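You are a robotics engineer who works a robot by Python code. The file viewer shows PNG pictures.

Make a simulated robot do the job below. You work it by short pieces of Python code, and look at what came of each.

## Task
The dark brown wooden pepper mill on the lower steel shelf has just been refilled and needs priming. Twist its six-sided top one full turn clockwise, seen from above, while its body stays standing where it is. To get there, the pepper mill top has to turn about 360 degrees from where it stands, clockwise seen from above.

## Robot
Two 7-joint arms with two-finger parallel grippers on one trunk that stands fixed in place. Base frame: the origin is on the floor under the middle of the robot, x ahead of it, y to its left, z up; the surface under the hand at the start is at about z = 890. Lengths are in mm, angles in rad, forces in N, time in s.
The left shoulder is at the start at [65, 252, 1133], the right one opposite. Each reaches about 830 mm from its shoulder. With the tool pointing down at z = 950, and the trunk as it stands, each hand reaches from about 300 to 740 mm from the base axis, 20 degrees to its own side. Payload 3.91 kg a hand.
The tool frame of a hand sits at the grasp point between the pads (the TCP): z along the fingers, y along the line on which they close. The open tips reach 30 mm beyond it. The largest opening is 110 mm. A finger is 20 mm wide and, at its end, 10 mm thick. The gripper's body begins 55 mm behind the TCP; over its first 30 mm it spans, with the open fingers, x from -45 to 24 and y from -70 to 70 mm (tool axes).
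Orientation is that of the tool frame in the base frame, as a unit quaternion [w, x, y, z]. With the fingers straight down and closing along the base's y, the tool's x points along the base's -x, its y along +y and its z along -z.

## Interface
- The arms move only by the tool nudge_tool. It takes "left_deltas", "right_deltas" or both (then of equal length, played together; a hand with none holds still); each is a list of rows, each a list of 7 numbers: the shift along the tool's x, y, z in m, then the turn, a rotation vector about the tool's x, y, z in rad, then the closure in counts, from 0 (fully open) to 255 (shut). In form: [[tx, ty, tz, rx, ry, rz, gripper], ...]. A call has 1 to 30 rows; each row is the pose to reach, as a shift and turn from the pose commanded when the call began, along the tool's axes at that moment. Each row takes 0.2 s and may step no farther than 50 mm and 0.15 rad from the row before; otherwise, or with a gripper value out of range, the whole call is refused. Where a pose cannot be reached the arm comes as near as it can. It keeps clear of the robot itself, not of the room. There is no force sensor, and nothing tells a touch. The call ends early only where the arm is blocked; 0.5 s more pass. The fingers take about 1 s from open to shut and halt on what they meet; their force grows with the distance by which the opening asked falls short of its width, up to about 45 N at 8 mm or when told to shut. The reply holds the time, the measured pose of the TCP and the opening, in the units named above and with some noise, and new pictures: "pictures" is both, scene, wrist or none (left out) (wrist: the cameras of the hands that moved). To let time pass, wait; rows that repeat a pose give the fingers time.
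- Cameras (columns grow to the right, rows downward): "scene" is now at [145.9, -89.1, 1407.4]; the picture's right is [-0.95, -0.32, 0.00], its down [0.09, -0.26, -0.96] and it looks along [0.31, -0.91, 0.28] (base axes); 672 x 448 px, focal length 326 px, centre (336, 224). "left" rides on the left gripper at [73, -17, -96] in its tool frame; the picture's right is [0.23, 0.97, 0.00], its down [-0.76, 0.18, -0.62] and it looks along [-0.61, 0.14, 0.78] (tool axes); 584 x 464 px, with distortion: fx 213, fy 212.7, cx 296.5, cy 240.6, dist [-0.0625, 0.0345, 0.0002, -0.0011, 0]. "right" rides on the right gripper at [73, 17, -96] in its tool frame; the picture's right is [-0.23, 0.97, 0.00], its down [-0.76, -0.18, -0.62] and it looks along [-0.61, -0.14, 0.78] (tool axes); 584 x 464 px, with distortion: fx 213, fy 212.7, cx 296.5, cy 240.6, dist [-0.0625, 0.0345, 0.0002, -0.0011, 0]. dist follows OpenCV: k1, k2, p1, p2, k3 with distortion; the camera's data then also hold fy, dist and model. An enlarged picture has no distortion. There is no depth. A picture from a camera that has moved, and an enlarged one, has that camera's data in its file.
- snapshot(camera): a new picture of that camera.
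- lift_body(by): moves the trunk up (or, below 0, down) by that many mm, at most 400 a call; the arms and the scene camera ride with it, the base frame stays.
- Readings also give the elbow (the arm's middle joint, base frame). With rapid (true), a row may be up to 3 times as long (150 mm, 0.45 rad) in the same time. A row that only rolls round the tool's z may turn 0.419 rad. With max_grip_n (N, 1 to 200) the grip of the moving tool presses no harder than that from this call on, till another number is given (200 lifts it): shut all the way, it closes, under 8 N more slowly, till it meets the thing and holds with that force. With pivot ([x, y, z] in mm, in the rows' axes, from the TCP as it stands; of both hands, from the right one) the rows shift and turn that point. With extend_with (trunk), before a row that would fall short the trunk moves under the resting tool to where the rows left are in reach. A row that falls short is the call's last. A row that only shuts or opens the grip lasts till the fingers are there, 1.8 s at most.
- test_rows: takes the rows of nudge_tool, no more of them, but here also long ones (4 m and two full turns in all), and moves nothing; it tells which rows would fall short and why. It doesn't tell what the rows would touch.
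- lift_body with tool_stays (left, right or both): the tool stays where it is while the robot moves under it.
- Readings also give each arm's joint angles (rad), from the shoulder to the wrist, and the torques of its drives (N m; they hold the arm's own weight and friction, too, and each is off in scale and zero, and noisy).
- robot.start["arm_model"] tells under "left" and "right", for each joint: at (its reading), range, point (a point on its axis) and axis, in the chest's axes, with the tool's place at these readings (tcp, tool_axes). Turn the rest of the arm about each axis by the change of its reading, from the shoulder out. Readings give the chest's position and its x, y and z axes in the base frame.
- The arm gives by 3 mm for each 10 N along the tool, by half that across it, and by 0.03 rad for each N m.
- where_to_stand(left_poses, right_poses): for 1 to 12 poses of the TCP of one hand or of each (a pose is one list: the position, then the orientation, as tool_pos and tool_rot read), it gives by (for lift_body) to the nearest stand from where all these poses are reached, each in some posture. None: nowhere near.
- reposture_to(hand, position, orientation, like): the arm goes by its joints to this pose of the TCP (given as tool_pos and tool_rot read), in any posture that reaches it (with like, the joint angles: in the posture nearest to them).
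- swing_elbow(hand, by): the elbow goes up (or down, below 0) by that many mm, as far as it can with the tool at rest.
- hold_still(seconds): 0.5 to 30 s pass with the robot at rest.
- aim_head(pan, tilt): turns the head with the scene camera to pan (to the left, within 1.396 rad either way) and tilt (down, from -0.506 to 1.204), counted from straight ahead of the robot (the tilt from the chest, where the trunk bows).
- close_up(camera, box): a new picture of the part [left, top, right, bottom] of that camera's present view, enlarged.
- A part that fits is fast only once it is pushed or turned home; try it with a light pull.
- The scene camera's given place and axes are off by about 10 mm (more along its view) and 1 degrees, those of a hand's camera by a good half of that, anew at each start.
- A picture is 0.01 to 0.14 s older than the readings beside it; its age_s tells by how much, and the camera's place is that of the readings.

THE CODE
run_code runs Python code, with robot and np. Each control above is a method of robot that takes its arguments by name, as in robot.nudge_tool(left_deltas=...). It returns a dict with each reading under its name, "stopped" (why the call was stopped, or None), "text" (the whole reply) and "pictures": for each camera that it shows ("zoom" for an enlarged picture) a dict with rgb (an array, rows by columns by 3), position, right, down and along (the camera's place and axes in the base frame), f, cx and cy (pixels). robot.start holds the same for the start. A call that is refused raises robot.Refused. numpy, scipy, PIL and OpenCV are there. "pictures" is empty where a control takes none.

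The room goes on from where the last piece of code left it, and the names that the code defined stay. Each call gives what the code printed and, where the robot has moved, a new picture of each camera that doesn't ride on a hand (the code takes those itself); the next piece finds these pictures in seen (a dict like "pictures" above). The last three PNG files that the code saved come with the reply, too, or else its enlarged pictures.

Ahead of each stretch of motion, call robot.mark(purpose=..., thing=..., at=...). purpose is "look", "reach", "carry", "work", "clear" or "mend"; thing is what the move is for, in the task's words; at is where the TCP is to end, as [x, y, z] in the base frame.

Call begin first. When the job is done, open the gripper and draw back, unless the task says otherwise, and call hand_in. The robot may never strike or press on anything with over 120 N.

Request:
begin()

```text
The code runs in /workdir/runs/start0.
t: 0.0
left_tool_pos: [485.0, 251.4, 1313.4]
left_tool_rot: [0.0, 0.0, 1.0, 0.0]
left_finger_gap: 110.0
left_joint angles: [2.929, 0.559, -1.866, 1.21, -0.93, 2.011, -2.457]
left_joint torques: [19.5, -2.59, 3.51, -5.39, -0.04, -0.08, 0.14]
left_elbow: [262.3, 402.9, 1355.7]
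right_tool_pos: [150.4, -511.4, 1325.2]
right_tool_rot: [0.0, 0.0, 1.0, 0.0]
right_finger_gap: 110.0
right_joint angles: [2.747, 0.052, 0.803, 1.691, 0.684, 2.009, 0.895]
right_joint torques: [9.61, -3.91, -4.31, -4.98, -0.09, -0.13, -0.03]
right_elbow: [301.3, -288.2, 1362.0]
trunk travel left (down, up): [-396.0, 118.0]
chest position: [46.4, -1.2, 1141.5]
chest axes: [[0.8898, 0.0, -0.4563], [0.0, 1.0, 0.0], [0.4563, 0.0, 0.8898]]
head pan, tilt: [-1.244, -0.281]
at 0 s; pictures: scene
```

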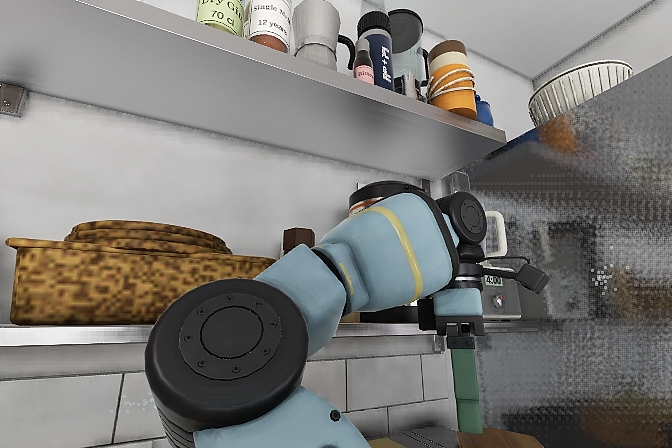

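```python
import json
from PIL import Image
print(robot.start.keys())
print(robot.start['text'])
print(json.dumps(robot.start['arm_model'], default=lambda o: np.array(o).tolist()))
for c in ['left','right']:
    r=robot.snapshot(camera=c)
    p=r['pictures'][c]
    print({k:v for k,v in p.items() if k!='rgb'})
    Image.fromarray(p['rgb']).save(f'{c}0.png')
r=robot.close_up(camera='scene', box=[220,170,400,290])
Image.fromarray(r['pictures']['zoom']['rgb']).save('z0.png')
print({k:v for k,v in robot.start['pictures']['scene'].items() if k!='rgb'})
```

```text
dict_keys(['stopped', 'text', 't', 'left_tool_pos', 'left_tool_rot', 'left_finger_gap', 'left_joint angles', 'left_joint torques', 'left_elbow', 'right_tool_pos', 'right_tool_rot', 'right_finger_gap', 'right_joint angles', 'right_joint torques', 'right_elbow', 'trunk travel left (down, up)', 'chest position', 'chest axes', 'head pan, tilt', 'pictures', 'arm_model'])
t: 0.0
left_tool_pos: [485.0, 251.4, 1313.4]
left_tool_rot: [0.0, 0.0, 1.0, 0.0]
left_finger_gap: 110.0
left_joint angles: [2.929, 0.559, -1.866, 1.21, -0.93, 2.011, -2.457]
left_joint torques: [19.5, -2.59, 3.51, -5.39, -0.04, -0.08, 0.14]
left_elbow: [262.3, 402.9, 1355.7]
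right_tool_pos: [150.4, -511.4, 1325.2]
right_tool_rot: [0.0, 0.0, 1.0, 0.0]
right_finger_gap: 110.0
right_joint angles: [2.747, 0.052, 0.803, 1.691, 0.684, 2.009, 0.895]
right_joint torques: [9.61, -3.91, -4.31, -4.98, -0.09, -0.13, -0.03]
right_elbow: [301.3, -288.2, 1362.0]
trunk travel left (down, up): [-396.0, 118.0]
chest position: [46.4, -1.2, 1141.5]
chest axes: [[0.8898, 0.0, -0.4563], [0.0, 1.0, 0.0], [0.4563, 0.0, 0.8898]]
head pan, tilt: [-1.244, -0.281]
{"left": {"at": [2.92849, 0.5592, -1.86628, 1.20969, -0.93113, 2.00992, -2.45795], "range": [[-1.15192, 2.96706], [-0.40143, 2.56563], [-2.56563, 2.56563], [0.03491, 2.51327], [-2.86234, 2.86234], [-2.00713, 2.00713], [-3.00197, 3.00197]], "point": [[20.0, 182.0, 0.0], [20.0, 252.0, 0.0], [37.9, 305.0, 82.7], [91.5, 404.2, 288.8], [134.6, 371.5, 376.1], [224.5, 252.2, 522.2], [249.6, 252.1, 473.2]], "axis": [[0.0, -1.0, 0.0], [-0.9774, 0.0, 0.2116], [-0.1794, -0.5304, -0.8285], [0.9023, 0.2469, -0.3534], [-0.4301, 0.5713, -0.699], [0.5622, 0.7753, 0.2878], [-0.4565, 0.0008, 0.8897]], "slides": [false, false, false, false, false, false, false], "tcp": [311.2, 252.0, 353.1], "tool_axes": [[-0.8897, -0.0002, -0.4565], [0.0002, 1.0, -0.0008], [0.4565, -0.0008, -0.8897]]}, "right": {"at": [2.7468, 0.05201, 0.80285, 1.69192, 0.68469, 2.00887, 0.89553], "range": [[-1.15192, 2.96706], [-0.40143, 2.56563], [-2.56563, 2.56563], [0.03491, 2.51327], [-2.86234, 2.86234], [-2.00713, 2.00713], [-3.00197, 3.00197]], "point": [[20.0, -182.0, 0.0], [20.0, -252.0, 0.0], [58.4, -257.2, 92.0], [128.2, -290.9, 313.8], [68.7, -364.5, 353.8], [-77.0, -512.2, 378.8], [-51.9, -512.2, 329.8]], "axis": [[0.0, -1.0, 0.0], [0.9231, 0.0, -0.3846], [0.3841, -0.052, 0.9218], [0.6501, -0.6937, -0.31], [-0.6972, -0.7068, 0.1195], [0.6946, -0.625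, 0.3563], [0.4561, -0.0004, -0.8899]], "slides": [false, false, false, false, false, false, false], "tcp": [9.7, -512.2, 209.7], "tool_axes": [[-0.8899, -0.0002, -0.4561], [0.0, 1.0, -0.0004], [0.4561, -0.0004, -0.8899]]}}
{'position': array([ 412.6,  235.1, 1410. ]), 'right': array([-0.2266,  0.974 , -0.002 ]), 'down': array([0.7613, 0.1784, 0.6233]), 'along': array([ 0.6075,  0.1397, -0.782 ]), 'f': 213.0, 'cx': 296.5, 'cy': 240.6, 'fy': 212.7, 'dist': array([-0.0625,  0.0345,  0.0002, -0.0011,  0.    ]), 'model': 'radial', 'age_s': 0.107}
{'position': array([  78.3, -495.4, 1419. ]), 'right': array([ 0.2282,  0.9736, -0.0024]), 'down': array([ 0.7619, -0.1771,  0.623 ]), 'along': array([ 0.6061, -0.1441, -0.7822]), 'f': 213.0, 'cx': 296.5, 'cy': 240.6, 'fy': 212.7, 'dist': array([-0.0625,  0.0345,  0.0002, -0.0011,  0.    ]), 'model': 'radial', 'age_s': 0.118}
{'position': array([ 145.9,  -89.1, 1407.4]), 'right': array([-0.9474, -0.3199,  0.    ]), 'down': array([ 0.0886, -0.2624, -0.9609]), 'along': array([ 0.3074, -0.9104,  0.2769]), 'f': 325.8, 'cx': 336.0, 'cy': 224.0, 'age_s': 0.096}
at 0 s; pictures: left0.png, right0.png, z0.png
```

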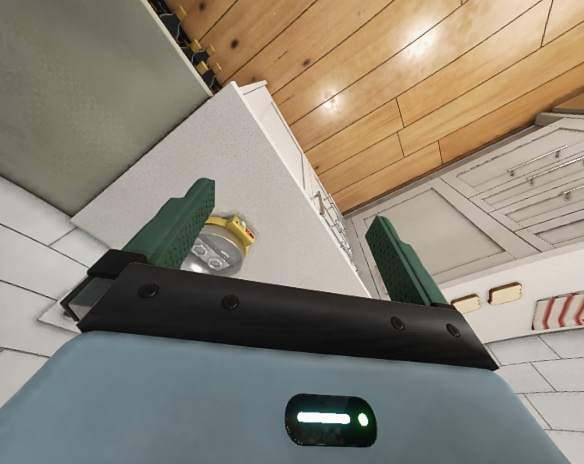

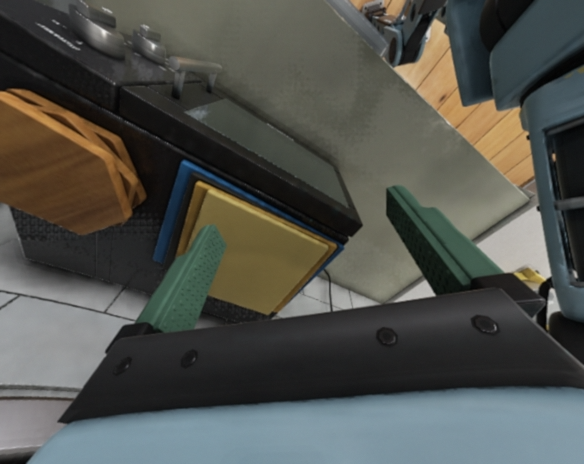

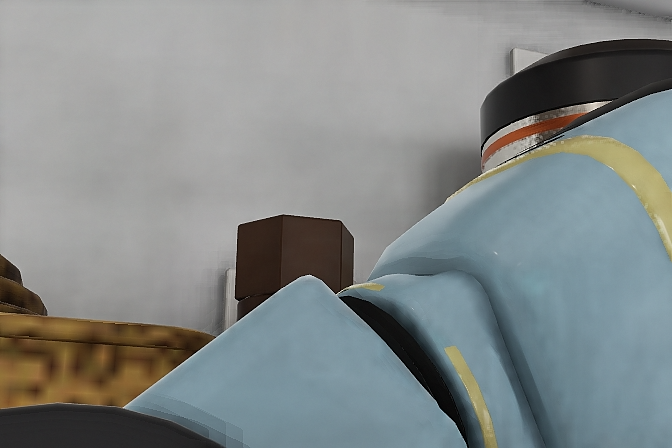

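```python
r=robot.snapshot(camera='scene'); S0=r['pictures']['scene']
Image.fromarray(S0['rgb']).resize((1344,896),Image.LANCZOS).save('s0.png')
r=robot.close_up(camera='scene', box=[330,150,600,330]); Z1=r['pictures']['zoom']
Image.fromarray(Z1['rgb']).save('z1.png')
r=robot.close_up(camera='scene', box=[270,260,540,440]); Z2=r['pictures']['zoom']
Image.fromarray(Z2['rgb']).save('z2.png')
r=robot.close_up(camera='scene', box=[242,200,354,275]); Z0=r['pictures']['zoom']
print({k:v for k,v in Z0.items() if k!='rgb'})
```

```text
{'position': array([ 145.9,  -89.1, 1407.4]), 'right': array([-0.9474, -0.3199,  0.    ]), 'down': array([ 0.0886, -0.2624, -0.9609]), 'along': array([ 0.3074, -0.9104,  0.2769]), 'f': 1946.1, 'cx': 563.0, 'cy': 143.4, 'age_s': 0.096}
at 0 s; pictures: s0.png, z1.png, z2.png
```

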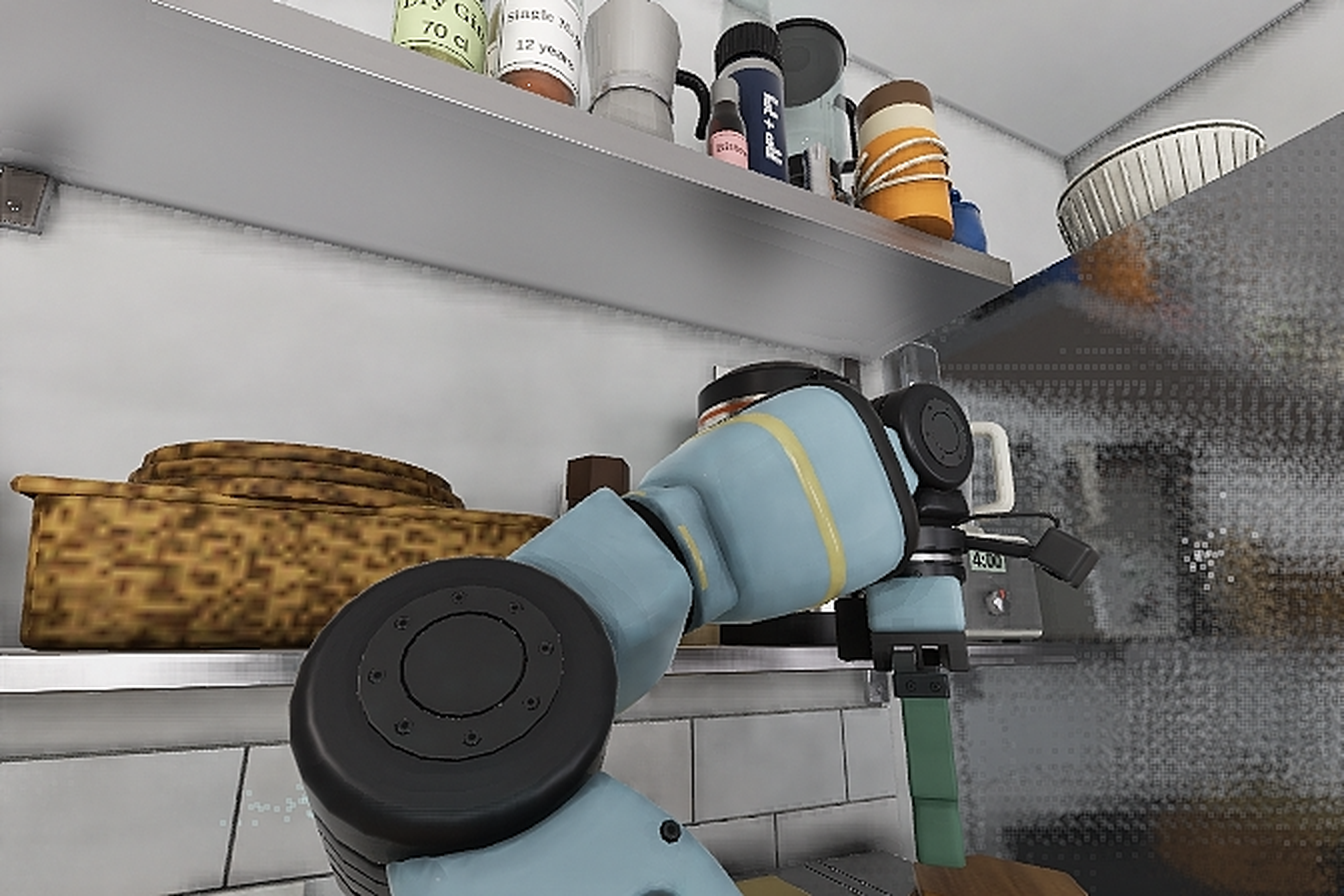

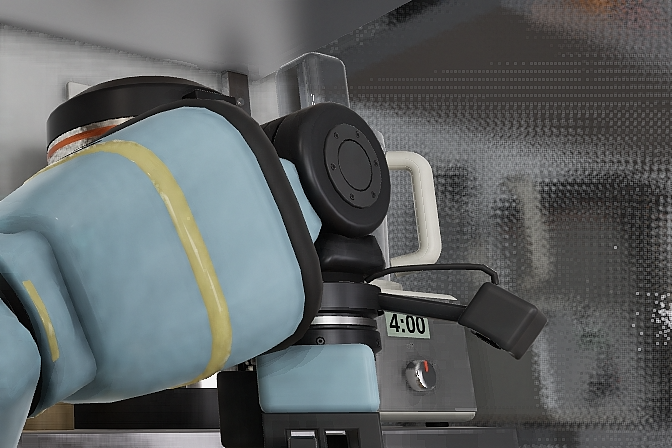

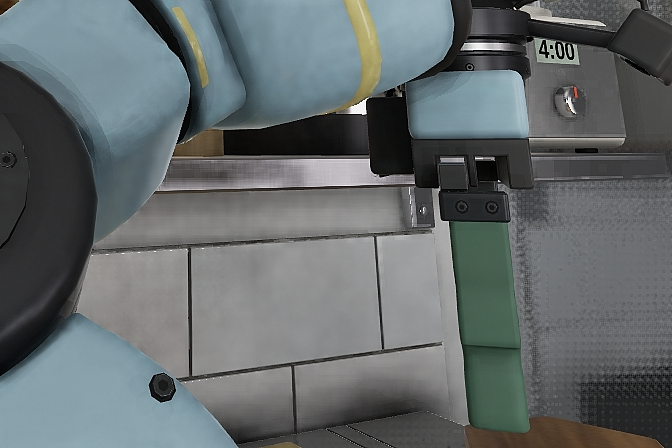

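```python
import cv2
from scipy.spatial.transform import Rotation as Rot
np.set_printoptions(precision=3,suppress=True,linewidth=160)
def ray(p,u,v):
    if 'dist' in p and p.get('dist') is not None:
        K=np.array([[p['f'],0,p['cx']],[0,p.get('fy',p['f']),p['cy']],[0,0,1]])
        x,y=cv2.undistortPoints(np.array([[[u,v]]],float),K,np.array(p['dist']))[0,0]
    else:
        x,y=(u-p['cx'])/p['f'],(v-p['cy'])/p['f']
    d=np.array(p['along'])+x*np.array(p['right'])+y*np.array(p['down'])
    return np.array(p['position'],float),d
def proj(p,X):
    X=np.atleast_2d(X)-p['position']
    c=np.stack([X@p['right'],X@p['down'],X@p['along']],1)
    if p.get('dist') is not None:
        K=np.array([[p['f'],0,p['cx']],[0,p.get('fy',p['f']),p['cy']],[0,0,1]])
        return cv2.projectPoints(c,np.zeros(3),np.zeros(3),K,np.array(p['dist']))[0][:,0]
    return np.stack([p['cx']+p['f']*c[:,0]/c[:,2],p['cy']+p['f']*c[:,1]/c[:,2]],1)
def onz(p,u,v,z):
    o,d=ray(p,u,v); return o+d*(z-o[2])/d[2]
def tri(obs):
    A=np.zeros((3,3));b=np.zeros(3)
    for p,u,v in obs:
        o,d=ray(p,u,v); d=d/np.linalg.norm(d); M=np.eye(3)-np.outer(d,d); A+=M;b+=M@o
    X=np.linalg.solve(A,b)
    return X,[proj(p,X)[0]-[u,v] for p,u,v in obs]
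L0=robot.snapshot(camera='left')['pictures']['left']; R0=robot.snapshot(camera='right')['pictures']['right']
n=np.array([0.7,-0.714,0]); 
for nm,p,uv in [('L',L0,(70,218)),('L',L0,(108,250)),('L',L0,(232,82)),('L',L0,(0,178)),('L',L0,(212,96)),('R',R0,(385,302)),('R',R0,(335,283)),('R',R0,(532,200)),('R',R0,(350,0))]:
    X=onz(p,*uv,890); print(nm,uv,X,X@n)
print(ray(S0,299,229))
Image.fromarray(R0['rgb']).resize((1168,928),Image.LANCZOS).save('r0.png')
Image.fromarray(L0['rgb']).resize((1168,928),Image.LANCZOS).save('l0.png')
Image.fromarray(Z0['rgb']).save('z0.png')
```

```text
L (70, 218) [ 885.428 -340.647  890.   ] 863.0214171359462
L (108, 250) [ 998.707 -274.086  890.   ] 894.7921777741586
L (232, 82) [451.737 111.554 890.   ] 236.56655216747058
L (0, 178) [ 789.876 -440.545  890.   ] 867.4619847438104
L (212, 96) [484.606  72.374 890.   ] 287.54962983879807
R (385, 302) [ 893.478 -306.106  890.   ] 843.9947674534004
R (335, 283) [ 721.707 -497.553  890.   ] 860.4482528038883
R (532, 200) [495.783  85.396 890.   ] 286.07517970916143
R (350, 0) [   2.47  -385.628  890.   ] 277.06739965028055
(array([ 145.9,  -89.1, 1407.4]), array([ 0.416, -0.878,  0.262]))
at 0 s; pictures: r0.png, l0.png, z0.png
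```

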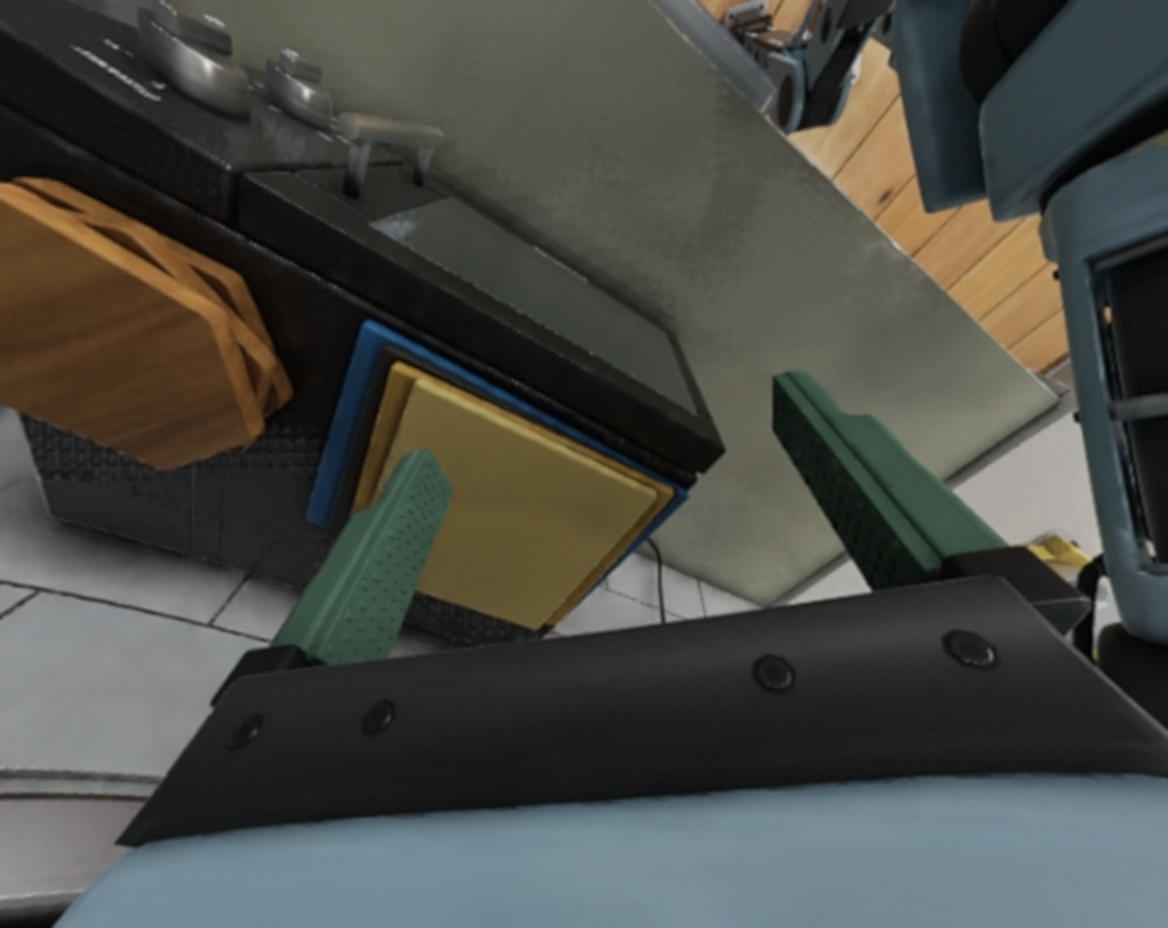

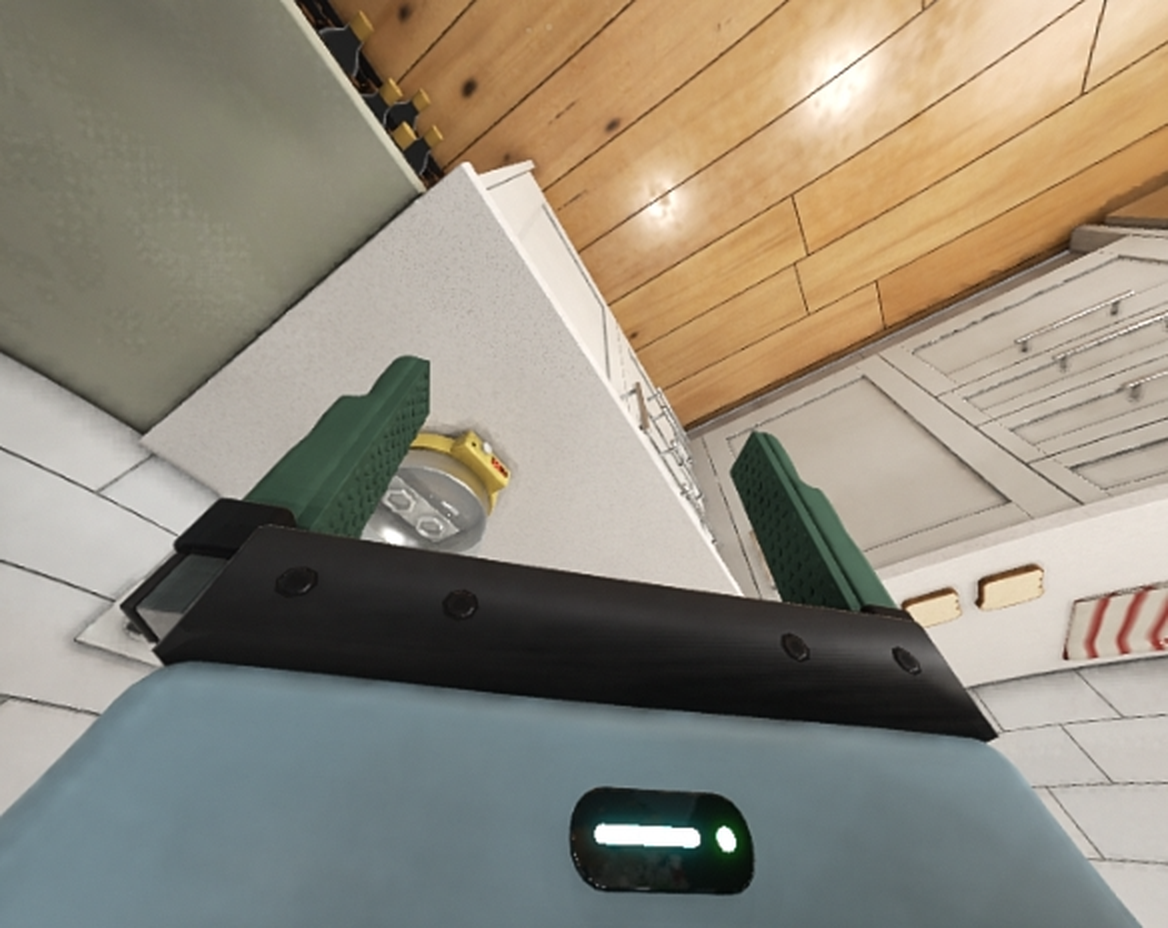

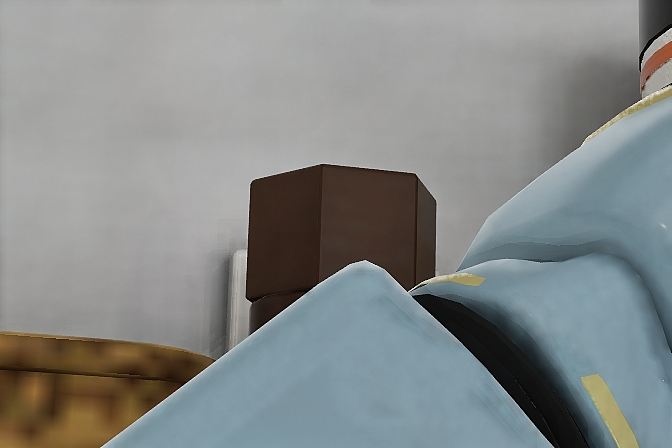

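```python
AM=robot.start['arm_model']
def fk_chest(hand,q,full=False):
    m=AM[hand]; R=np.eye(3); t=np.zeros(3); pts=[];axs=[]
    for i in range(7):
        a=np.array(m['axis'][i]);a=a/np.linalg.norm(a);p=np.array(m['point'][i])
        pts.append(R@p+t);axs.append(R@a)
        Ri=Rot.from_rotvec(a*(q[i]-m['at'][i])).as_matrix()
        t=R@(p-Ri@p)+t; R=R@Ri
    P=R@np.array(m['tcp'])+t; Rt=R@np.array(m['tool_axes']).T
    return (P,Rt,np.array(pts),np.array(axs)) if full else (P,Rt)
def chest(r): return np.array(r['chest position']),np.array(r['chest axes']).T
def fk(hand,q,ch):
    P,Rt,pts,axs=fk_chest(hand,q,True); c,C=ch
    return C@P+c,C@Rt,pts@C.T+c,axs@C.T
CH0=chest(robot.start)
q0=np.array(robot.start['right_joint angles'])
print(fk('right',q0,CH0))
def q2R(q): return Rot.from_quat([q[1],q[2],q[3],q[0]]).as_matrix()
def R2q(R):
    x,y,z,w=Rot.from_matrix(R).as_quat(); return [float(w),float(x),float(y),float(z)]
def toolR(az,pitch=0,camup=True):
    # az deg of pointing direction, pitch deg downward
    a=np.radians(az);p=np.radians(pitch)
    z=np.array([np.cos(a)*np.cos(p),np.sin(a)*np.cos(p),-np.sin(p)])
    x=np.array([np.cos(a)*np.sin(p),np.sin(a)*np.sin(p),np.cos(p)])
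    if not camup:x=-x
    return np.stack([x,np.cross(z,x),z],1)
M=np.array([390,-600,1540.])
for cu in (True,False):
  for pt in (0,30):
    r=robot.where_to_stand(right_poses=[list(M)+R2q(toolR(a,pt,cu)) for a in (15,-15,-45,-75,-105)])
    print(cu,pt,r['text'])
print(robot.where_to_stand(right_poses=[list(M)+R2q(toolR(-45,90,False))])['text'])
for az in (-60,-70,-80):
    print(robot.where_to_stand(left_poses=[[390,-600,1450]+R2q(toolR(az,-10,True))])['text'])
```

```text
(array([ 150.719, -513.414, 1323.841]), array([[-1.   , -0.001, -0.001],
       [-0.001,  1.   , -0.   ],
       [ 0.001, -0.   , -1.   ]]), array([[  64.196, -183.2  , 1132.374],
       [  64.196, -253.2  , 1132.374],
       [ 140.331, -258.399, 1196.729],
       [ 303.616, -292.1  , 1362.267],
       [ 268.998, -365.703, 1425.046],
       [ 150.893, -513.452, 1513.868],
       [ 150.822, -513.441, 1458.815]]), array([[ 0.   , -1.   ,  0.   ],
       [ 0.646,  0.   , -0.763],
       [ 0.762, -0.052,  0.645],
       [ 0.437, -0.694, -0.572],
       [-0.565, -0.707,  0.425],
       [ 0.781, -0.625, -0.001],
       [-0.001, -0.   , -1.   ]]))
True 0 by: 100.0
True 30 by: 100.0
False 0 by: 100.0
False 30 by: 100.0
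by: None
by: None
by: None
by: None
at 0 s; pictures: scene
```

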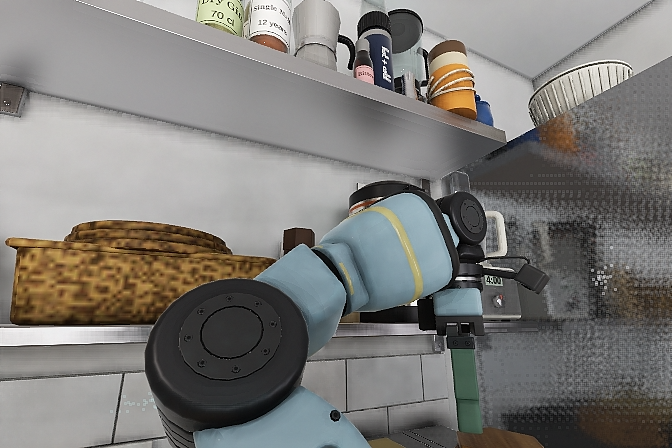

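```python
robot.mark(purpose='reach',thing='pepper mill top',at=[150,-511,1435])
r=robot.lift_body(by=110); print(r['text']); last=r
S1=robot.snapshot(camera='scene')['pictures']['scene']
print({k:v for k,v in S1.items() if k!='rgb'})
Image.fromarray(S1['rgb']).resize((1344,896),Image.LANCZOS).save('s1.png')
```

```text
t: 1.9
left_tool_pos: [488.7, 252.6, 1420.3]
left_tool_rot: [-0.002, 0.0, 1.0, 0.0]
left_finger_gap: 110.0
left_joint angles: [2.519, 0.44, -1.888, 0.956, -1.002, 2.009, -2.613]
left_joint torques: [23.51, -1.26, 3.22, -4.05, 0.07, 0.01, 0.28]
left_elbow: [238.7, 370.3, 1467.0]
right_tool_pos: [152.6, -511.7, 1432.8]
right_tool_rot: [-0.003, 0.0, 1.0, -0.002]
right_finger_gap: 110.0
right_joint angles: [2.4, -0.031, 0.925, 1.67, 0.747, 2.005, 1.077]
right_joint torques: [11.85, -3.11, -5.14, -5.12, -0.16, -0.05, -0.01]
right_elbow: [265.2, -267.8, 1472.3]
trunk travel left (down, up): [-506.0, 8.0]
chest position: [-8.4, -0.3, 1255.2]
chest axes: [[0.9863, 0.0, -0.1647], [0.0, 1.0, -0.0002], [0.1647, 0.0002, 0.9863]]
head pan, tilt: [-1.244, -0.281]
{'position': array([  54.3,  -88.8, 1536.5]), 'right': array([-0.947, -0.32 ,  0.001]), 'down': array([ 0.088, -0.263, -0.961]), 'along': array([ 0.308, -0.91 ,  0.277]), 'f': 325.8, 'cx': 336.0, 'cy': 224.0, 'age_s': 0.103}
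at 2 s; pictures: scene, s1.png
```

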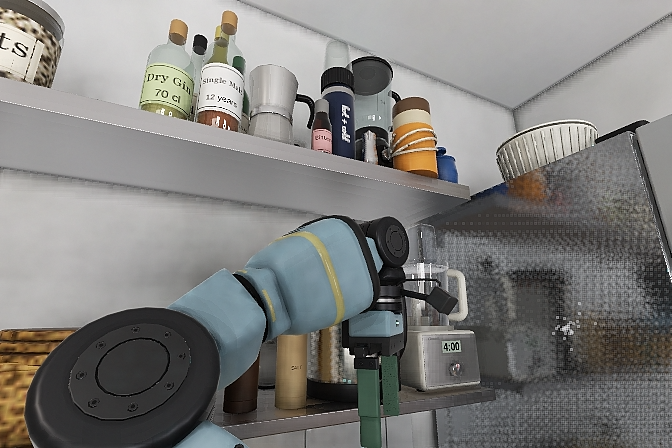

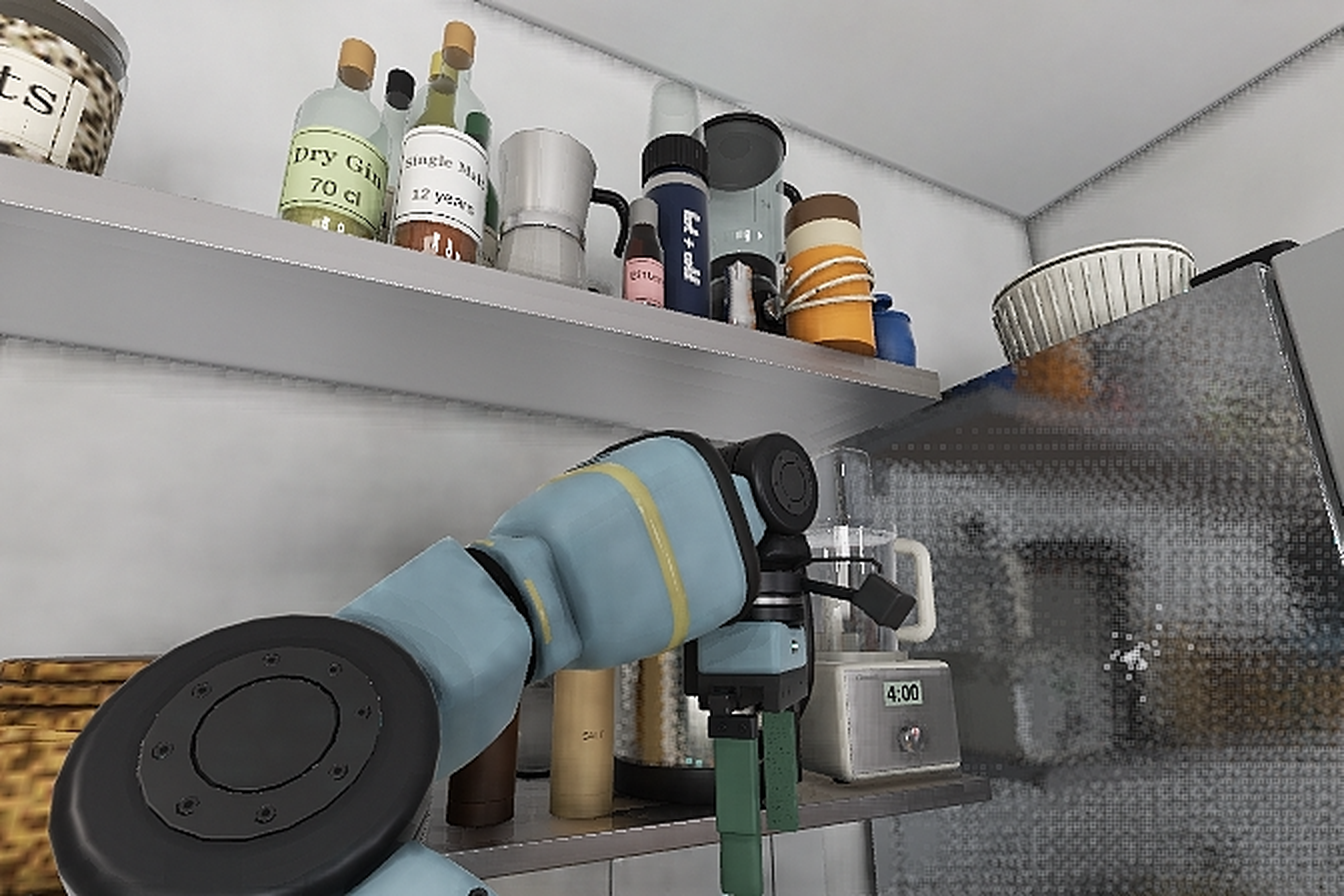

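```python
CH=chest(last); q1=np.array(last['right_joint angles'])
s=np.array([0.714,0.7,0])
def show(nm,X): print(nm,X,'n',round(X@n),'s',round(X@s))
for nm,a,b in [('upper corner',(1013,287),(942,399)),('upper corner top',(1009,262),(938,372)),('4:00',(987,560),(902,693)),('knob',(997,602),(911,739)),('room corner',(1066,158),(1028,218)),('bitters',(728,150),(645,275))]:
    X,e=tri([(S0,a[0]/2-.25,a[1]/2-.25),(S1,b[0]/2-.25,b[1]/2-.25)]); show(nm,X); print(e)
r=robot.close_up(camera='scene', box=[200,320,350,420]); Z3=r['pictures']['zoom']
Image.fromarray(Z3['rgb']).save('z3.png')
for z in (1390,1400):
    for nm,uv in [('edge',(450,853)),('edge',(990,780)),('mill front',(480,827)),('salt front',(582,818))]:
        show(nm,onz(S1,uv[0]/2,uv[1]/2,z))
```

```text
upper corner [ -14.886 -866.087 1802.708] n 608 s -617
[array([-0.054, -0.006]), array([ 0.03 , -0.012])]
upper corner top [ -14.484 -865.824 1836.299] n 608 s -616
[array([-0.262, -0.106]), array([0.235, 0.098])]
4:00 [  58.085 -818.321 1481.817] n 625 s -531
[array([-0.432, -0.222]), array([0.387, 0.257])]
knob [  53.961 -816.664 1440.145] n 621 s -533
[array([-0.231, -0.109]), array([0.194, 0.127])]
room corner [ -283.764 -1483.07   2404.081] n 860 s -1241
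[array([-0.068, -0.014]), array([ 0.04 , -0.009])]
bitters [ 272.39  -644.912 1894.909] n 651 s -257
[array([0.028, 0.03 ]), array([-0.022, -0.049])]
edge [ 367.402 -529.661 1390.   ] n 635 s -108
edge [ -21.623 -917.405 1390.   ] n 640 s -658
mill front [ 385.522 -591.837 1390.   ] n 692 s -139
salt front [ 320.526 -642.235 1390.   ] n 683 s -221
edge [ 346.029 -499.568 1400.   ] n 599 s -103
edge [ -16.44  -860.845 1400.   ] n 603 s -614
mill front [ 362.913 -557.5   1400.   ] n 652 s -131
salt front [ 302.354 -604.458 1400.   ] n 643 s -207
at 2 s; pictures: z3.png
```

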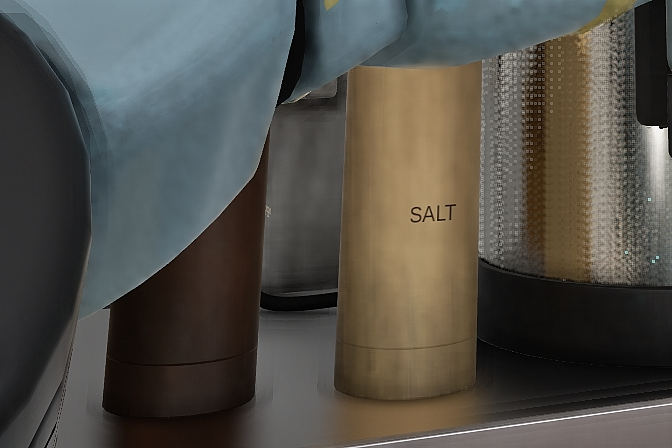

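```python
from scipy.optimize import least_squares
RNG=np.array(AM['right']['range'])
def ik(P,R,qi,ch,w=0.02,qref=None,hand='right',marg=0.03):
    qref=qi if qref is None else qref
    def f(q):
        p,Rt,_,_=fk(hand,q,ch)
        return np.r_[(p-P)/100,Rot.from_matrix(Rt@R.T).as_rotvec()*2,w*(q-qref)]
    so=least_squares(f,np.clip(qi,RNG[:,0]+marg+1e-4,RNG[:,1]-marg-1e-4),bounds=(RNG[:,0]+marg,RNG[:,1]-marg))
    return so.x,np.linalg.norm(so.fun[:3])*100,np.linalg.norm(so.fun[3:6])/2
rng=np.random.default_rng(0)
M=np.array([378,-580,1535.])
for cu in (True,False):
    R=toolR(-45,10,cu); sols=[]
    for k in range(60):
        qi=rng.uniform(RNG[:,0],RNG[:,1]); q,e,er=ik(M,R,qi,CH,w=0.002)
        if e<1 and er<0.01: sols.append(q)
    sols.sort(key=lambda q:(q[5]>0,q[2]))
    print('camup',cu)
    for q in sols[::2]:
        print(q,'elbow',fk('right',q,CH)[2][3].round(), 'd',np.abs(q-q1).max().round(2))
print(q1)
```

```text
camup True
[ 2.674  1.328 -1.577  1.826  0.73  -1.661 -2.35 ] elbow [  76. -568. 1340.] d 3.67
[ 1.929  1.215 -0.655  1.826  0.512 -1.811 -2.562] elbow [ 137. -558. 1301.] d 3.82
[ 0.545  2.396 -0.01   1.826  1.2   -1.012 -1.903] elbow [ -51. -478. 1490.] d 3.02
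[ 1.671  0.56   0.157  1.826 -0.249 -1.911  2.972] elbow [ 292. -433. 1263.] d 3.92
[ 1.671  0.56   0.157  1.826 -0.249 -1.911  2.972] elbow [ 292. -433. 1263.] d 3.92
[ 1.671  0.56   0.157  1.826 -0.249 -1.911  2.972] elbow [ 292. -433. 1263.] d 3.92
[ 1.713  0.391  0.285  1.826 -0.436 -1.848  2.788] elbow [ 316. -387. 1274.] d 3.85
[ 1.728  0.347  0.319  1.826 -0.483 -1.826  2.743] elbow [ 321. -374. 1278.] d 3.83
[ 1.77   0.24   0.404  1.826 -0.593 -1.763  2.634] elbow [ 331. -343. 1290.] d 3.77
[ 0.26   1.923  0.667  1.826  0.906 -1.478 -2.179] elbow [  22. -558. 1386.] d 3.48
[ 2.048 -0.162  0.818  1.826 -0.974 -1.389  2.265] elbow [ 321. -220. 1373.] d 3.39
[ 2.27  -0.315  1.097  1.826 -1.13  -1.142  2.118] elbow [ 284. -175. 1429.] d 3.15
[ 2.289 -0.324  1.12   1.826 -1.141 -1.122  2.108] elbow [ 280. -172. 1433.] d 3.13
[ 2.419 -0.371  1.276  1.826 -1.209 -0.993  2.046] elbow [ 255. -158. 1461.] d 3.0
[ 2.438  1.32  -1.298  1.826 -2.461  1.701  0.744] elbow [  91. -568. 1330.] d 3.21
[ 1.72   1.041 -0.3    1.825 -2.832  1.895  0.38 ] elbow [ 188. -535. 1278.] d 3.58
[ 1.72   1.041 -0.3    1.825 -2.832  1.895  0.38 ] elbow [ 188. -535. 1278.] d 3.58
[ 0.533  2.536 -0.122  1.826 -1.872  0.871  1.3  ] elbow [ -59. -445. 1516.] d 2.62
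[ 1.682  0.506  0.198  1.825  2.832  1.895 -0.229] elbow [ 301. -419. 1266.] d 2.09
[ 0.437  2.046  0.384  1.826 -2.142  1.354  1.052] elbow [  -5. -543. 1416.] d 2.89
[ 1.842  0.099  0.526  1.825  2.41   1.659 -0.642] elbow [ 336. -300. 1313.] d 1.72
[ 0.313  1.949  0.59   1.826 -2.214  1.45   0.984] elbow [  16. -555. 1393.] d 2.96
[ 2.002 -0.116  0.757  1.825  2.21   1.446 -0.836] elbow [ 327. -234. 1360.] d 1.91
[ 2.385 -0.361  1.236  1.826  1.949  1.026 -1.081] elbow [ 261. -161. 1454.] d 2.16
[ 2.419 -0.371  1.276  1.826  1.932  0.993 -1.096] elbow [ 255. -158. 1461.] d 2.17
camup False
[ 2.807  1.326 -1.732  1.826  0.756 -1.638  0.817] elbow [  68. -568. 1346.] d 3.64
[ 2.122  1.278 -0.914  1.826  0.596 -1.762  0.661] elbow [ 115. -564. 1314.] d 3.77
[ 1.715  1.035 -0.29   1.826  0.301 -1.897  0.372] elbow [ 189. -534. 1277.] d 3.9
[ 1.662  0.888 -0.119  1.826  0.132 -1.932  0.205] elbow [ 226. -508. 1266.] d 3.94
[ 0.543  2.448 -0.054  1.826  1.226 -0.959  1.262] elbow [ -55. -466. 1500.] d 2.96
[ 1.651  0.736  0.019  1.826 -0.046 -1.939  0.03 ] elbow [ 259. -476. 1261.] d 3.94
[ 1.754  0.277  0.375  1.826 -0.556 -1.786 -0.471] elbow [ 328. -354. 1286.] d 3.79
[ 1.838  0.105  0.521  1.826 -0.726 -1.664 -0.637] elbow [ 336. -302. 1311.] d 3.67
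[ 0.172  1.89   0.787  1.826  0.875 -1.515  0.933] elbow [  32. -562. 1377.] d 3.52
[ 2.219 -0.287  1.034  1.826 -1.099 -1.196 -0.995] elbow [ 293. -183. 1417.] d 3.2
[ 2.419 -0.371  1.276  1.826 -1.209 -0.992 -1.096] elbow [ 255. -158. 1461.] d 3.0
[-0.634  1.817  1.76   1.826  0.696 -1.689  0.759] elbow [  86. -568. 1333.] d 3.69
[ 2.919 -0.371  1.866  1.826 -1.434 -0.506 -1.276] elbow [ 141. -158. 1545.] d 2.51
[ 2.661  1.328 -1.562  1.826 -2.415  1.663 -2.353] elbow [  77. -568. 1339.] d 3.43
[ 1.719  1.041 -0.3    1.826 -2.832  1.895 -2.762] elbow [ 188. -535. 1278.] d 3.84
[ 0.534  2.536 -0.122  1.826 -1.873  0.87  -1.842] elbow [ -59. -445. 1516.] d 2.92
[ 0.534  2.536 -0.122  1.826 -1.873  0.87  -1.842] elbow [ -59. -445. 1516.] d 2.92
[1.852 0.082 0.542 1.826 2.394 1.645 2.483] elbow [ 337. -295. 1316.] d 1.65
[ 2.151 -0.245  0.95   1.826  2.087  1.27   2.188] elbow [ 305. -195. 1400.] d 1.34
[ 2.937 -0.366  1.887  1.826  1.699  0.487  1.861] elbow [ 136. -160. 1548.] d 1.52
[ 2.4   -0.031  0.925  1.67   0.747  2.005  1.077]
at 2 s; pictures: none, as the robot has not moved
```

```python
R1=robot.snapshot(camera='right')['pictures']['right']
Image.fromarray(R1['rgb']).resize((1168,928),Image.LANCZOS).save('r1.png')
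# analytic-ish sweep over the elbow swivel
SH=fk('right',q1,CH)[2][1]
def family(P,R,nseed=40):
    sols=[]
    for k in range(nseed):
        qi=rng.uniform(RNG[:,0],RNG[:,1]); q,e,er=ik(P,R,qi,CH,w=0.002)
        if e<1 and er<0.01: sols.append(q)
    return sols
def tcp_for(C,az,pitch,back=15):
    R=toolR(az,pitch,True); h=np.array([np.cos(np.radians(az)),np.sin(np.radians(az)),0])
    return C-back*h,R
M=np.array([378,-580,1540.])
for pitch in (5,15):
  for nm,qs in [('J6<0 out',[1.929,1.215,-0.655,1.826,0.512,-1.811,-2.562]),('J6>0 out',[2.438,1.32,-1.298,1.826,-2.461,1.701,0.744]),('J6<0 in',[1.77,0.24,0.404,1.826,-0.593,-1.763,2.634]),('J6>0 in',[1.842,0.099,0.526,1.825,2.41,1.659,-0.642])]:
    print(nm,pitch); q=np.array(qs)
    for az in (-30,-45,-60,-75,-90,-105,-120):
        P,R=tcp_for(M,az,pitch); q,e,er=ik(P,R,q,CH,w=0.005,marg=0.1); el=fk('right',q,CH)[2][3]
        print('  ',az,q,el.round(),round(el@n),round(e,1),round(er,3))
```

```text
J6<0 out 5
   -30 [ 1.857  1.377 -0.566  1.891  0.807 -1.555 -2.593] [  88. -576. 1287.] 472 0.0 0.0
   -45 [ 1.921  1.257 -0.669  1.91   0.498 -1.774 -2.52 ] [ 125. -563. 1297.] 490 0.0 0.0
   -60 [ 2.304  1.224 -1.22   1.862  0.369 -1.907 -2.336] [ 123. -556. 1336.] 483 0.0 0.0
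   -75 [ 2.867  1.113 -2.039  1.754  0.478 -1.907 -2.04 ] [  97. -539. 1401.] 452 11.5 0.063
   -90 [ 2.867  0.941 -2.229  1.519  0.512 -1.907 -1.917] [ 120. -507. 1439.] 446 40.2 0.134
   -105 [ 2.867  0.705 -2.466  1.216  0.751 -1.907 -1.804] [ 146. -454. 1482.] 426 52.3 0.179
   -120 [ 2.372  0.327 -2.466  0.135  0.693 -1.907 -2.073] [ 284. -341. 1424.] 442 50.1 0.079
J6>0 out 5
   -30 [ 2.455  1.452 -1.25   1.891 -2.259  1.462  0.632] [  56. -579. 1304.] 453 0.0 0.0
   -45 [ 2.445  1.351 -1.305  1.91  -2.508  1.68   0.772] [  83. -571. 1324.] 466 0.0 0.0
   -60 [ 2.436  1.236 -1.382  1.862 -2.724  1.889  0.853] [ 113. -557. 1345.] 477 0.0 0.0
   -75 [ 2.867  1.113 -2.04   1.754 -2.664  1.907  1.102] [  97. -539. 1401.] 452 11.5 0.063
   -90 [ 2.867  0.94  -2.229  1.519 -2.63   1.907  1.225] [ 120. -507. 1439.] 446 40.2 0.133
   -105 [ 2.867  0.705 -2.466  1.216 -2.391  1.907  1.338] [ 146. -454. 1482.] 426 52.3 0.179
   -120 [ 2.372  0.327 -2.466  0.135 -2.449  1.907  1.068] [ 284. -341. 1424.] 442 50.1 0.079
J6<0 in 5
   -30 [ 1.831  0.238  0.532  1.891 -0.353 -1.873  2.478] [ 327. -346. 1308.] 476 0.0 0.0
   -45 [ 1.74   0.226  0.4    1.91  -0.558 -1.736  2.621] [ 333. -338. 1281.] 475 0.0 0.0
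   -60 [ 1.673  0.235  0.272  1.862 -0.792 -1.634  2.799] [ 334. -338. 1261.] 475 0.0 0.0
   -75 [ 1.691  0.06   0.339  1.751 -1.199 -1.388  2.902] [ 344. -282. 1265.] 442 0.0 0.0
   -90 [ 1.78  -0.172  0.572  1.71  -1.571 -1.068  2.902] [ 341. -211. 1292.] 389 12.9 0.14
   -105 [ 1.677  0.022  0.346  1.663 -1.571 -1.286  2.902] [ 345. -270. 1261.] 434 30.7 0.31
   -120 [ 1.631  0.302  0.028  1.546 -1.571 -1.622  2.902] [ 330. -352. 1248.] 483 50.1 0.436
J6>0 in 5
   -30 [ 1.916  0.111  0.639  1.89   2.641  1.805 -0.818] [ 331. -307. 1335.] 450 0.0 0.0
   -45 [ 1.812  0.082  0.515  1.909  2.458  1.636 -0.661] [ 339. -294. 1303.] 447 0.0 0.0
   -60 [ 1.727  0.083  0.396  1.862  2.233  1.504 -0.456] [ 342. -292. 1277.] 448 0.0 0.0
   -75 [ 1.673  0.115  0.288  1.751  1.986  1.446 -0.215] [ 342. -299. 1260.] 453 0.0 0.0
   -90 [1.661 0.169 0.191 1.584 1.748 1.473 0.029] [ 340. -314. 1257.] 462 0.0 0.0
   -105 [1.692 0.229 0.108 1.365 1.541 1.568 0.251] [ 336. -331. 1268.] 471 0.0 0.0
   -120 [1.772 0.284 0.037 1.086 1.371 1.713 0.452] [ 329. -347. 1293.] 478 0.0 0.0
J6<0 out 15
   -30 [ 1.951  1.244 -0.545  1.773  0.811 -1.786 -2.696] [ 125. -563. 1303.] 489 0.0 0.0
   -45 [ 2.101  1.2   -0.799  1.791  0.596 -1.907 -2.545] [ 135. -555. 1322.] 491 0.0 0.0
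   -60 [ 2.798  1.171 -1.776  1.746  0.69  -1.907 -2.195] [  93. -547. 1386.] 456 0.0 0.0
   -75 [ 2.867  1.064 -2.006  1.631  0.646 -1.907 -2.045] [ 102. -530. 1414.] 450 19.9 0.092
   -90 [ 2.867  0.766 -2.325  1.257  0.821 -1.907 -1.862] [ 139. -467. 1474.] 431 49.8 0.044
   -105 [ 2.867  0.656 -2.466  1.098  0.937 -1.907 -1.794] [ 150. -440. 1491.] 419 48.5 0.172
   -120 [ 2.42   0.329 -2.466  0.135  0.827 -1.907 -2.074] [ 275. -342. 1437.] 437 48.6 0.01
J6>0 out 15
   -30 [ 2.482  1.362 -1.221  1.773 -2.169  1.636  0.568] [  75. -572. 1325.] 461 0.0 0.0
   -45 [ 2.48   1.274 -1.285  1.791 -2.397  1.811  0.723] [  98. -562. 1343.] 470 0.0 0.0
   -60 [ 2.798  1.171 -1.777  1.746 -2.451  1.907  0.947] [  93. -547. 1386.] 456 0.0 0.0
   -75 [ 2.867  1.064 -2.006  1.631 -2.496  1.907  1.097] [ 102. -530. 1414.] 450 19.9 0.092
   -90 [ 2.867  0.766 -2.326  1.257 -2.32   1.907  1.28 ] [ 139. -467. 1474.] 431 49.8 0.044
   -105 [ 2.867  0.656 -2.466  1.099 -2.205  1.907  1.347] [ 150. -440. 1491.] 419 48.5 0.172
   -120 [ 2.42   0.329 -2.466  0.135 -2.315  1.907  1.067] [ 275. -342. 1437.] 437 48.6 0.01
J6<0 in 15
   -30 [ 1.981  0.143  0.59   1.773 -0.636 -1.907  2.345] [ 323. -316. 1355.] 452 0.0 0.0
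   -45 [ 1.886  0.121  0.472  1.792 -0.794 -1.773  2.516] [ 332. -306. 1328.] 451 0.0 0.0
   -60 [ 1.811  0.125  0.357  1.746 -0.98  -1.674  2.722] [ 337. -304. 1304.] 453 0.0 0.0
   -75 [ 1.811  0.018  0.393  1.638 -1.314 -1.487  2.902] [ 341. -270. 1304.] 431 0.0 0.0
   -90 [ 1.836 -0.098  0.509  1.621 -1.571 -1.309  2.902] [ 340. -234. 1311.] 405 16.2 0.161
   -105 [ 1.747  0.076  0.294  1.576 -1.571 -1.5    2.902] [ 342. -286. 1284.] 444 35.4 0.327
   -120 [ 1.71   0.321 -0.008  1.466 -1.571 -1.791  2.902] [ 328. -357. 1274.] 485 57.0 0.449
J6>0 in 15
   -30 [ 1.985  0.137  0.596  1.773  2.498  1.902 -0.803] [ 323. -314. 1357.] 450 0.0 0.0
   -45 [ 1.89   0.114  0.478  1.791  2.341  1.767 -0.632] [ 332. -304. 1329.] 450 0.0 0.0
   -60 [ 1.813  0.118  0.364  1.745  2.154  1.667 -0.424] [ 337. -302. 1305.] 452 0.0 0.0
   -75 [ 1.768  0.146  0.26   1.638  1.953  1.625 -0.194] [ 338. -308. 1291.] 457 0.0 0.0
   -90 [1.761 0.19  0.169 1.473 1.757 1.649 0.04 ] [ 336. -320. 1290.] 464 0.0 0.0
   -105 [1.798 0.239 0.092 1.251 1.584 1.729 0.266] [ 332. -334. 1302.] 470 0.0 0.0
   -120 [1.886 0.283 0.027 0.956 1.442 1.855 0.492] [ 323. -346. 1329.] 473 0.0 0.0
at 2 s; pictures: r1.png
```

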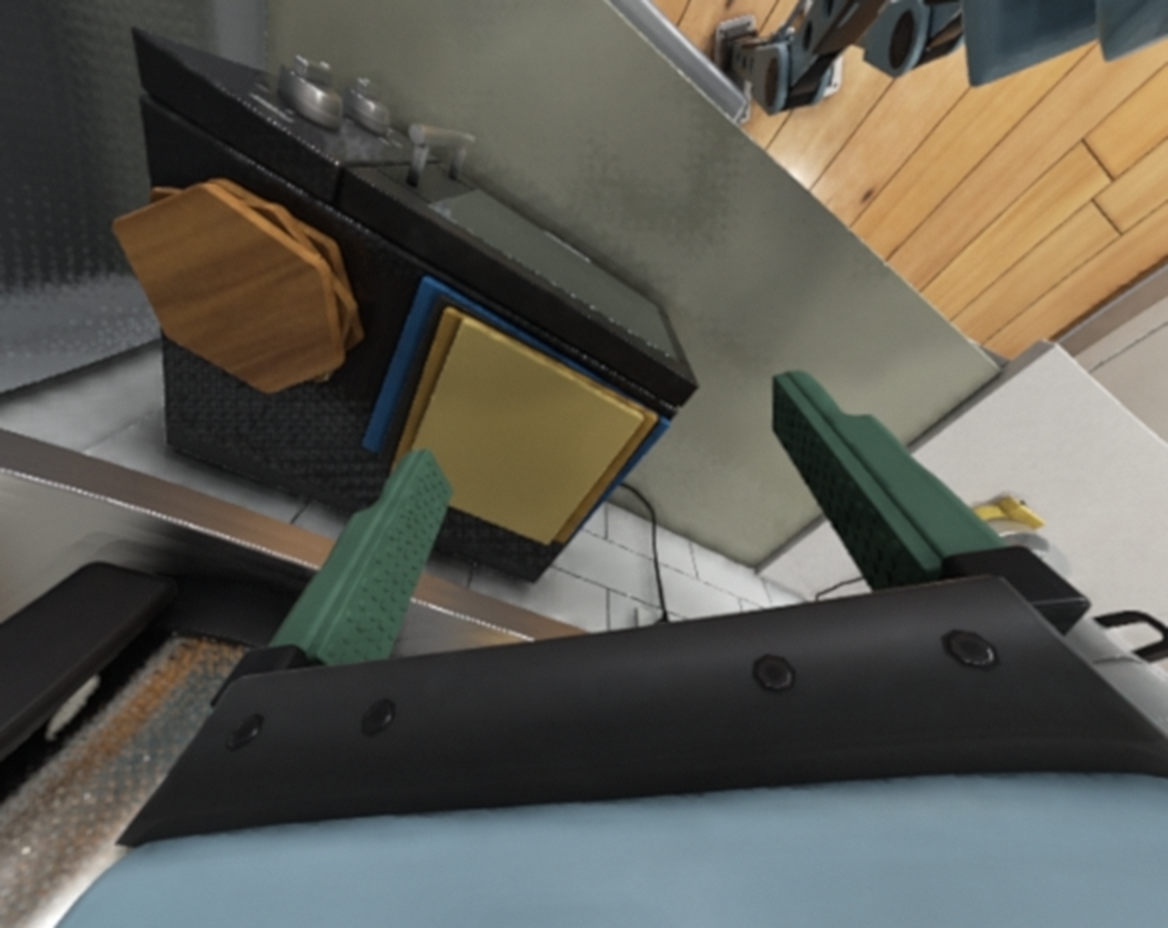

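```python
from scipy.spatial.transform import Slerp
def cnt(g): return float(np.clip(255*(1-g/110),0,255))
CMD=[np.array(last['right_tool_pos']),q2R(last['right_tool_rot'])]
def rows_from(poses,base=None):
    P0,R0_=base or CMD; rows=[]
    for P,R,g in poses:
        rows.append([float(x) for x in np.r_[R0_.T@(P-P0)/1000,Rot.from_matrix(R0_.T@R).as_rotvec(),g]])
    return rows
def ease(N,a=0.25):
    # trapezoid profile, N steps
    t=(np.arange(N)+0.5)/N; v=np.minimum(1,np.minimum(t,1-t)/a); u=np.cumsum(v); return u/u[-1]
def line(Pa,Ra,Pb,Rb,ga,gb,N):
    sl=Slerp([0,1],Rot.from_matrix([Ra,Rb]))
    return [(Pa+(Pb-Pa)*u,sl(min(u,1)).as_matrix(),ga+(gb-ga)*u) for u in ease(N)]
Ppre,Rpre=tcp_for(np.array([378,-580,1565.]),-77,12,back=135)
print(Ppre,Ppre@n,Ppre@s)
poses=line(CMD[0],CMD[1],Ppre,Rpre,0,cnt(76),21)
q=q1.copy()
for P,R,g in poses:
    q,e,er=ik(P,R,q,CH,w=0.005,marg=0.0); pts=fk('right',q,CH)[2]
    cam=P+R@np.array([95,17,-96]); tips=[P+R@np.array([0,y,30]) for y in(-65,65)]
    print(q,'el',pts[3].round(),'wr',pts[5].round(),'camn',round(cam@n),'tipn',round(max(t@n for t in tips)),round(tips[0][2]),round(e,1))
rows=rows_from(poses)
print(robot.test_rows(right_deltas=rows)['text'])
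```

```text
[ 347.632 -448.46  1565.   ] 563.5425948198559 -65.71306100600043
[ 2.398 -0.039  0.923  1.67   0.744  2.002  1.072] el [ 263. -263. 1471.] wr [ 156. -509. 1624.] camn 395 tipn 520 1404 0.0
[ 2.39  -0.054  0.922  1.666  0.743  1.99   1.058] el [ 265. -258. 1469.] wr [ 163. -504. 1626.] camn 397 tipn 523 1408 0.0
[ 2.378 -0.078  0.921  1.658  0.74   1.97   1.035] el [ 268. -250. 1466.] wr [ 174. -495. 1629.] camn 402 tipn 527 1414 0.0
[ 2.361 -0.112  0.918  1.649  0.737  1.94   1.003] el [ 271. -239. 1462.] wr [ 188. -482. 1633.] camn 408 tipn 534 1423 0.0
[ 2.34  -0.155  0.914  1.638  0.735  1.9    0.961] el [ 275. -225. 1456.] wr [ 206. -465. 1637.] camn 416 tipn 543 1434 0.0
[ 2.317 -0.203  0.909  1.628  0.734  1.85   0.911] el [ 278. -208. 1449.] wr [ 225. -444. 1641.] camn 425 tipn 552 1447 0.0
[ 2.294 -0.251  0.904  1.621  0.734  1.796  0.858] el [ 280. -193. 1441.] wr [ 242. -424. 1642.] camn 434 tipn 561 1459 0.0
[ 2.271 -0.297  0.899  1.616  0.737  1.738  0.804] el [ 282. -177. 1434.] wr [ 258. -403. 1643.] camn 442 tipn 570 1471 0.0
[ 2.25  -0.342  0.895  1.615  0.742  1.676  0.747] el [ 282. -163. 1426.] wr [ 271. -384. 1642.] camn 449 tipn 578 1483 0.0
[ 2.23  -0.386  0.891  1.618  0.749  1.61   0.687] el [ 282. -149. 1419.] wr [ 282. -365. 1639.] camn 456 tipn 585 1493 0.0
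[ 2.177 -0.401  0.83   1.624  0.8    1.573  0.591] el [ 288. -143. 1405.] wr [ 291. -347. 1636.] camn 462 tipn 592 1504 0.0
[ 2.113 -0.401  0.749  1.633  0.873  1.547  0.481] el [ 296. -141. 1388.] wr [ 298. -330. 1632.] camn 468 tipn 598 1513 0.0
[ 2.059 -0.401  0.679  1.645  0.947  1.517  0.374] el [ 301. -140. 1374.] wr [ 303. -315. 1628.] camn 473 tipn 604 1522 0.0
[ 2.013 -0.401  0.618  1.66   1.023  1.484  0.267] el [ 306. -138. 1361.] wr [ 307. -302. 1623.] camn 478 tipn 608 1530 0.0
[ 1.974 -0.401  0.566  1.676  1.103  1.449  0.16 ] el [ 309. -137. 1350.] wr [ 309. -290. 1618.] camn 482 tipn 613 1538 0.0
[ 1.941 -0.401  0.523  1.694  1.186  1.414  0.05 ] el [ 312. -136. 1341.] wr [ 309. -281. 1613.] camn 485 tipn 616 1545 0.0
[ 1.918 -0.401  0.493  1.71   1.26   1.384 -0.047] el [ 313. -135. 1334.] wr [ 309. -275. 1610.] camn 488 tipn 619 1550 0.0
[ 1.904 -0.401  0.474  1.722  1.32   1.362 -0.125] el [ 314. -135. 1330.] wr [ 308. -271. 1607.] camn 489 tipn 621 1554 0.0
[ 1.895 -0.401  0.463  1.73   1.364  1.347 -0.181] el [ 315. -135. 1328.] wr [ 307. -269. 1606.] camn 491 tipn 622 1557 0.0
[ 1.891 -0.401  0.457  1.735  1.391  1.338 -0.216] el [ 315. -134. 1326.] wr [ 306. -268. 1605.] camn 491 tipn 622 1558 0.0
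[ 1.89  -0.401  0.456  1.737  1.4    1.335 -0.227] el [ 315. -134. 1326.] wr [ 306. -267. 1605.] camn 491 tipn 622 1559 0.0
every row is in reach
at 2 s; pictures: scene
```

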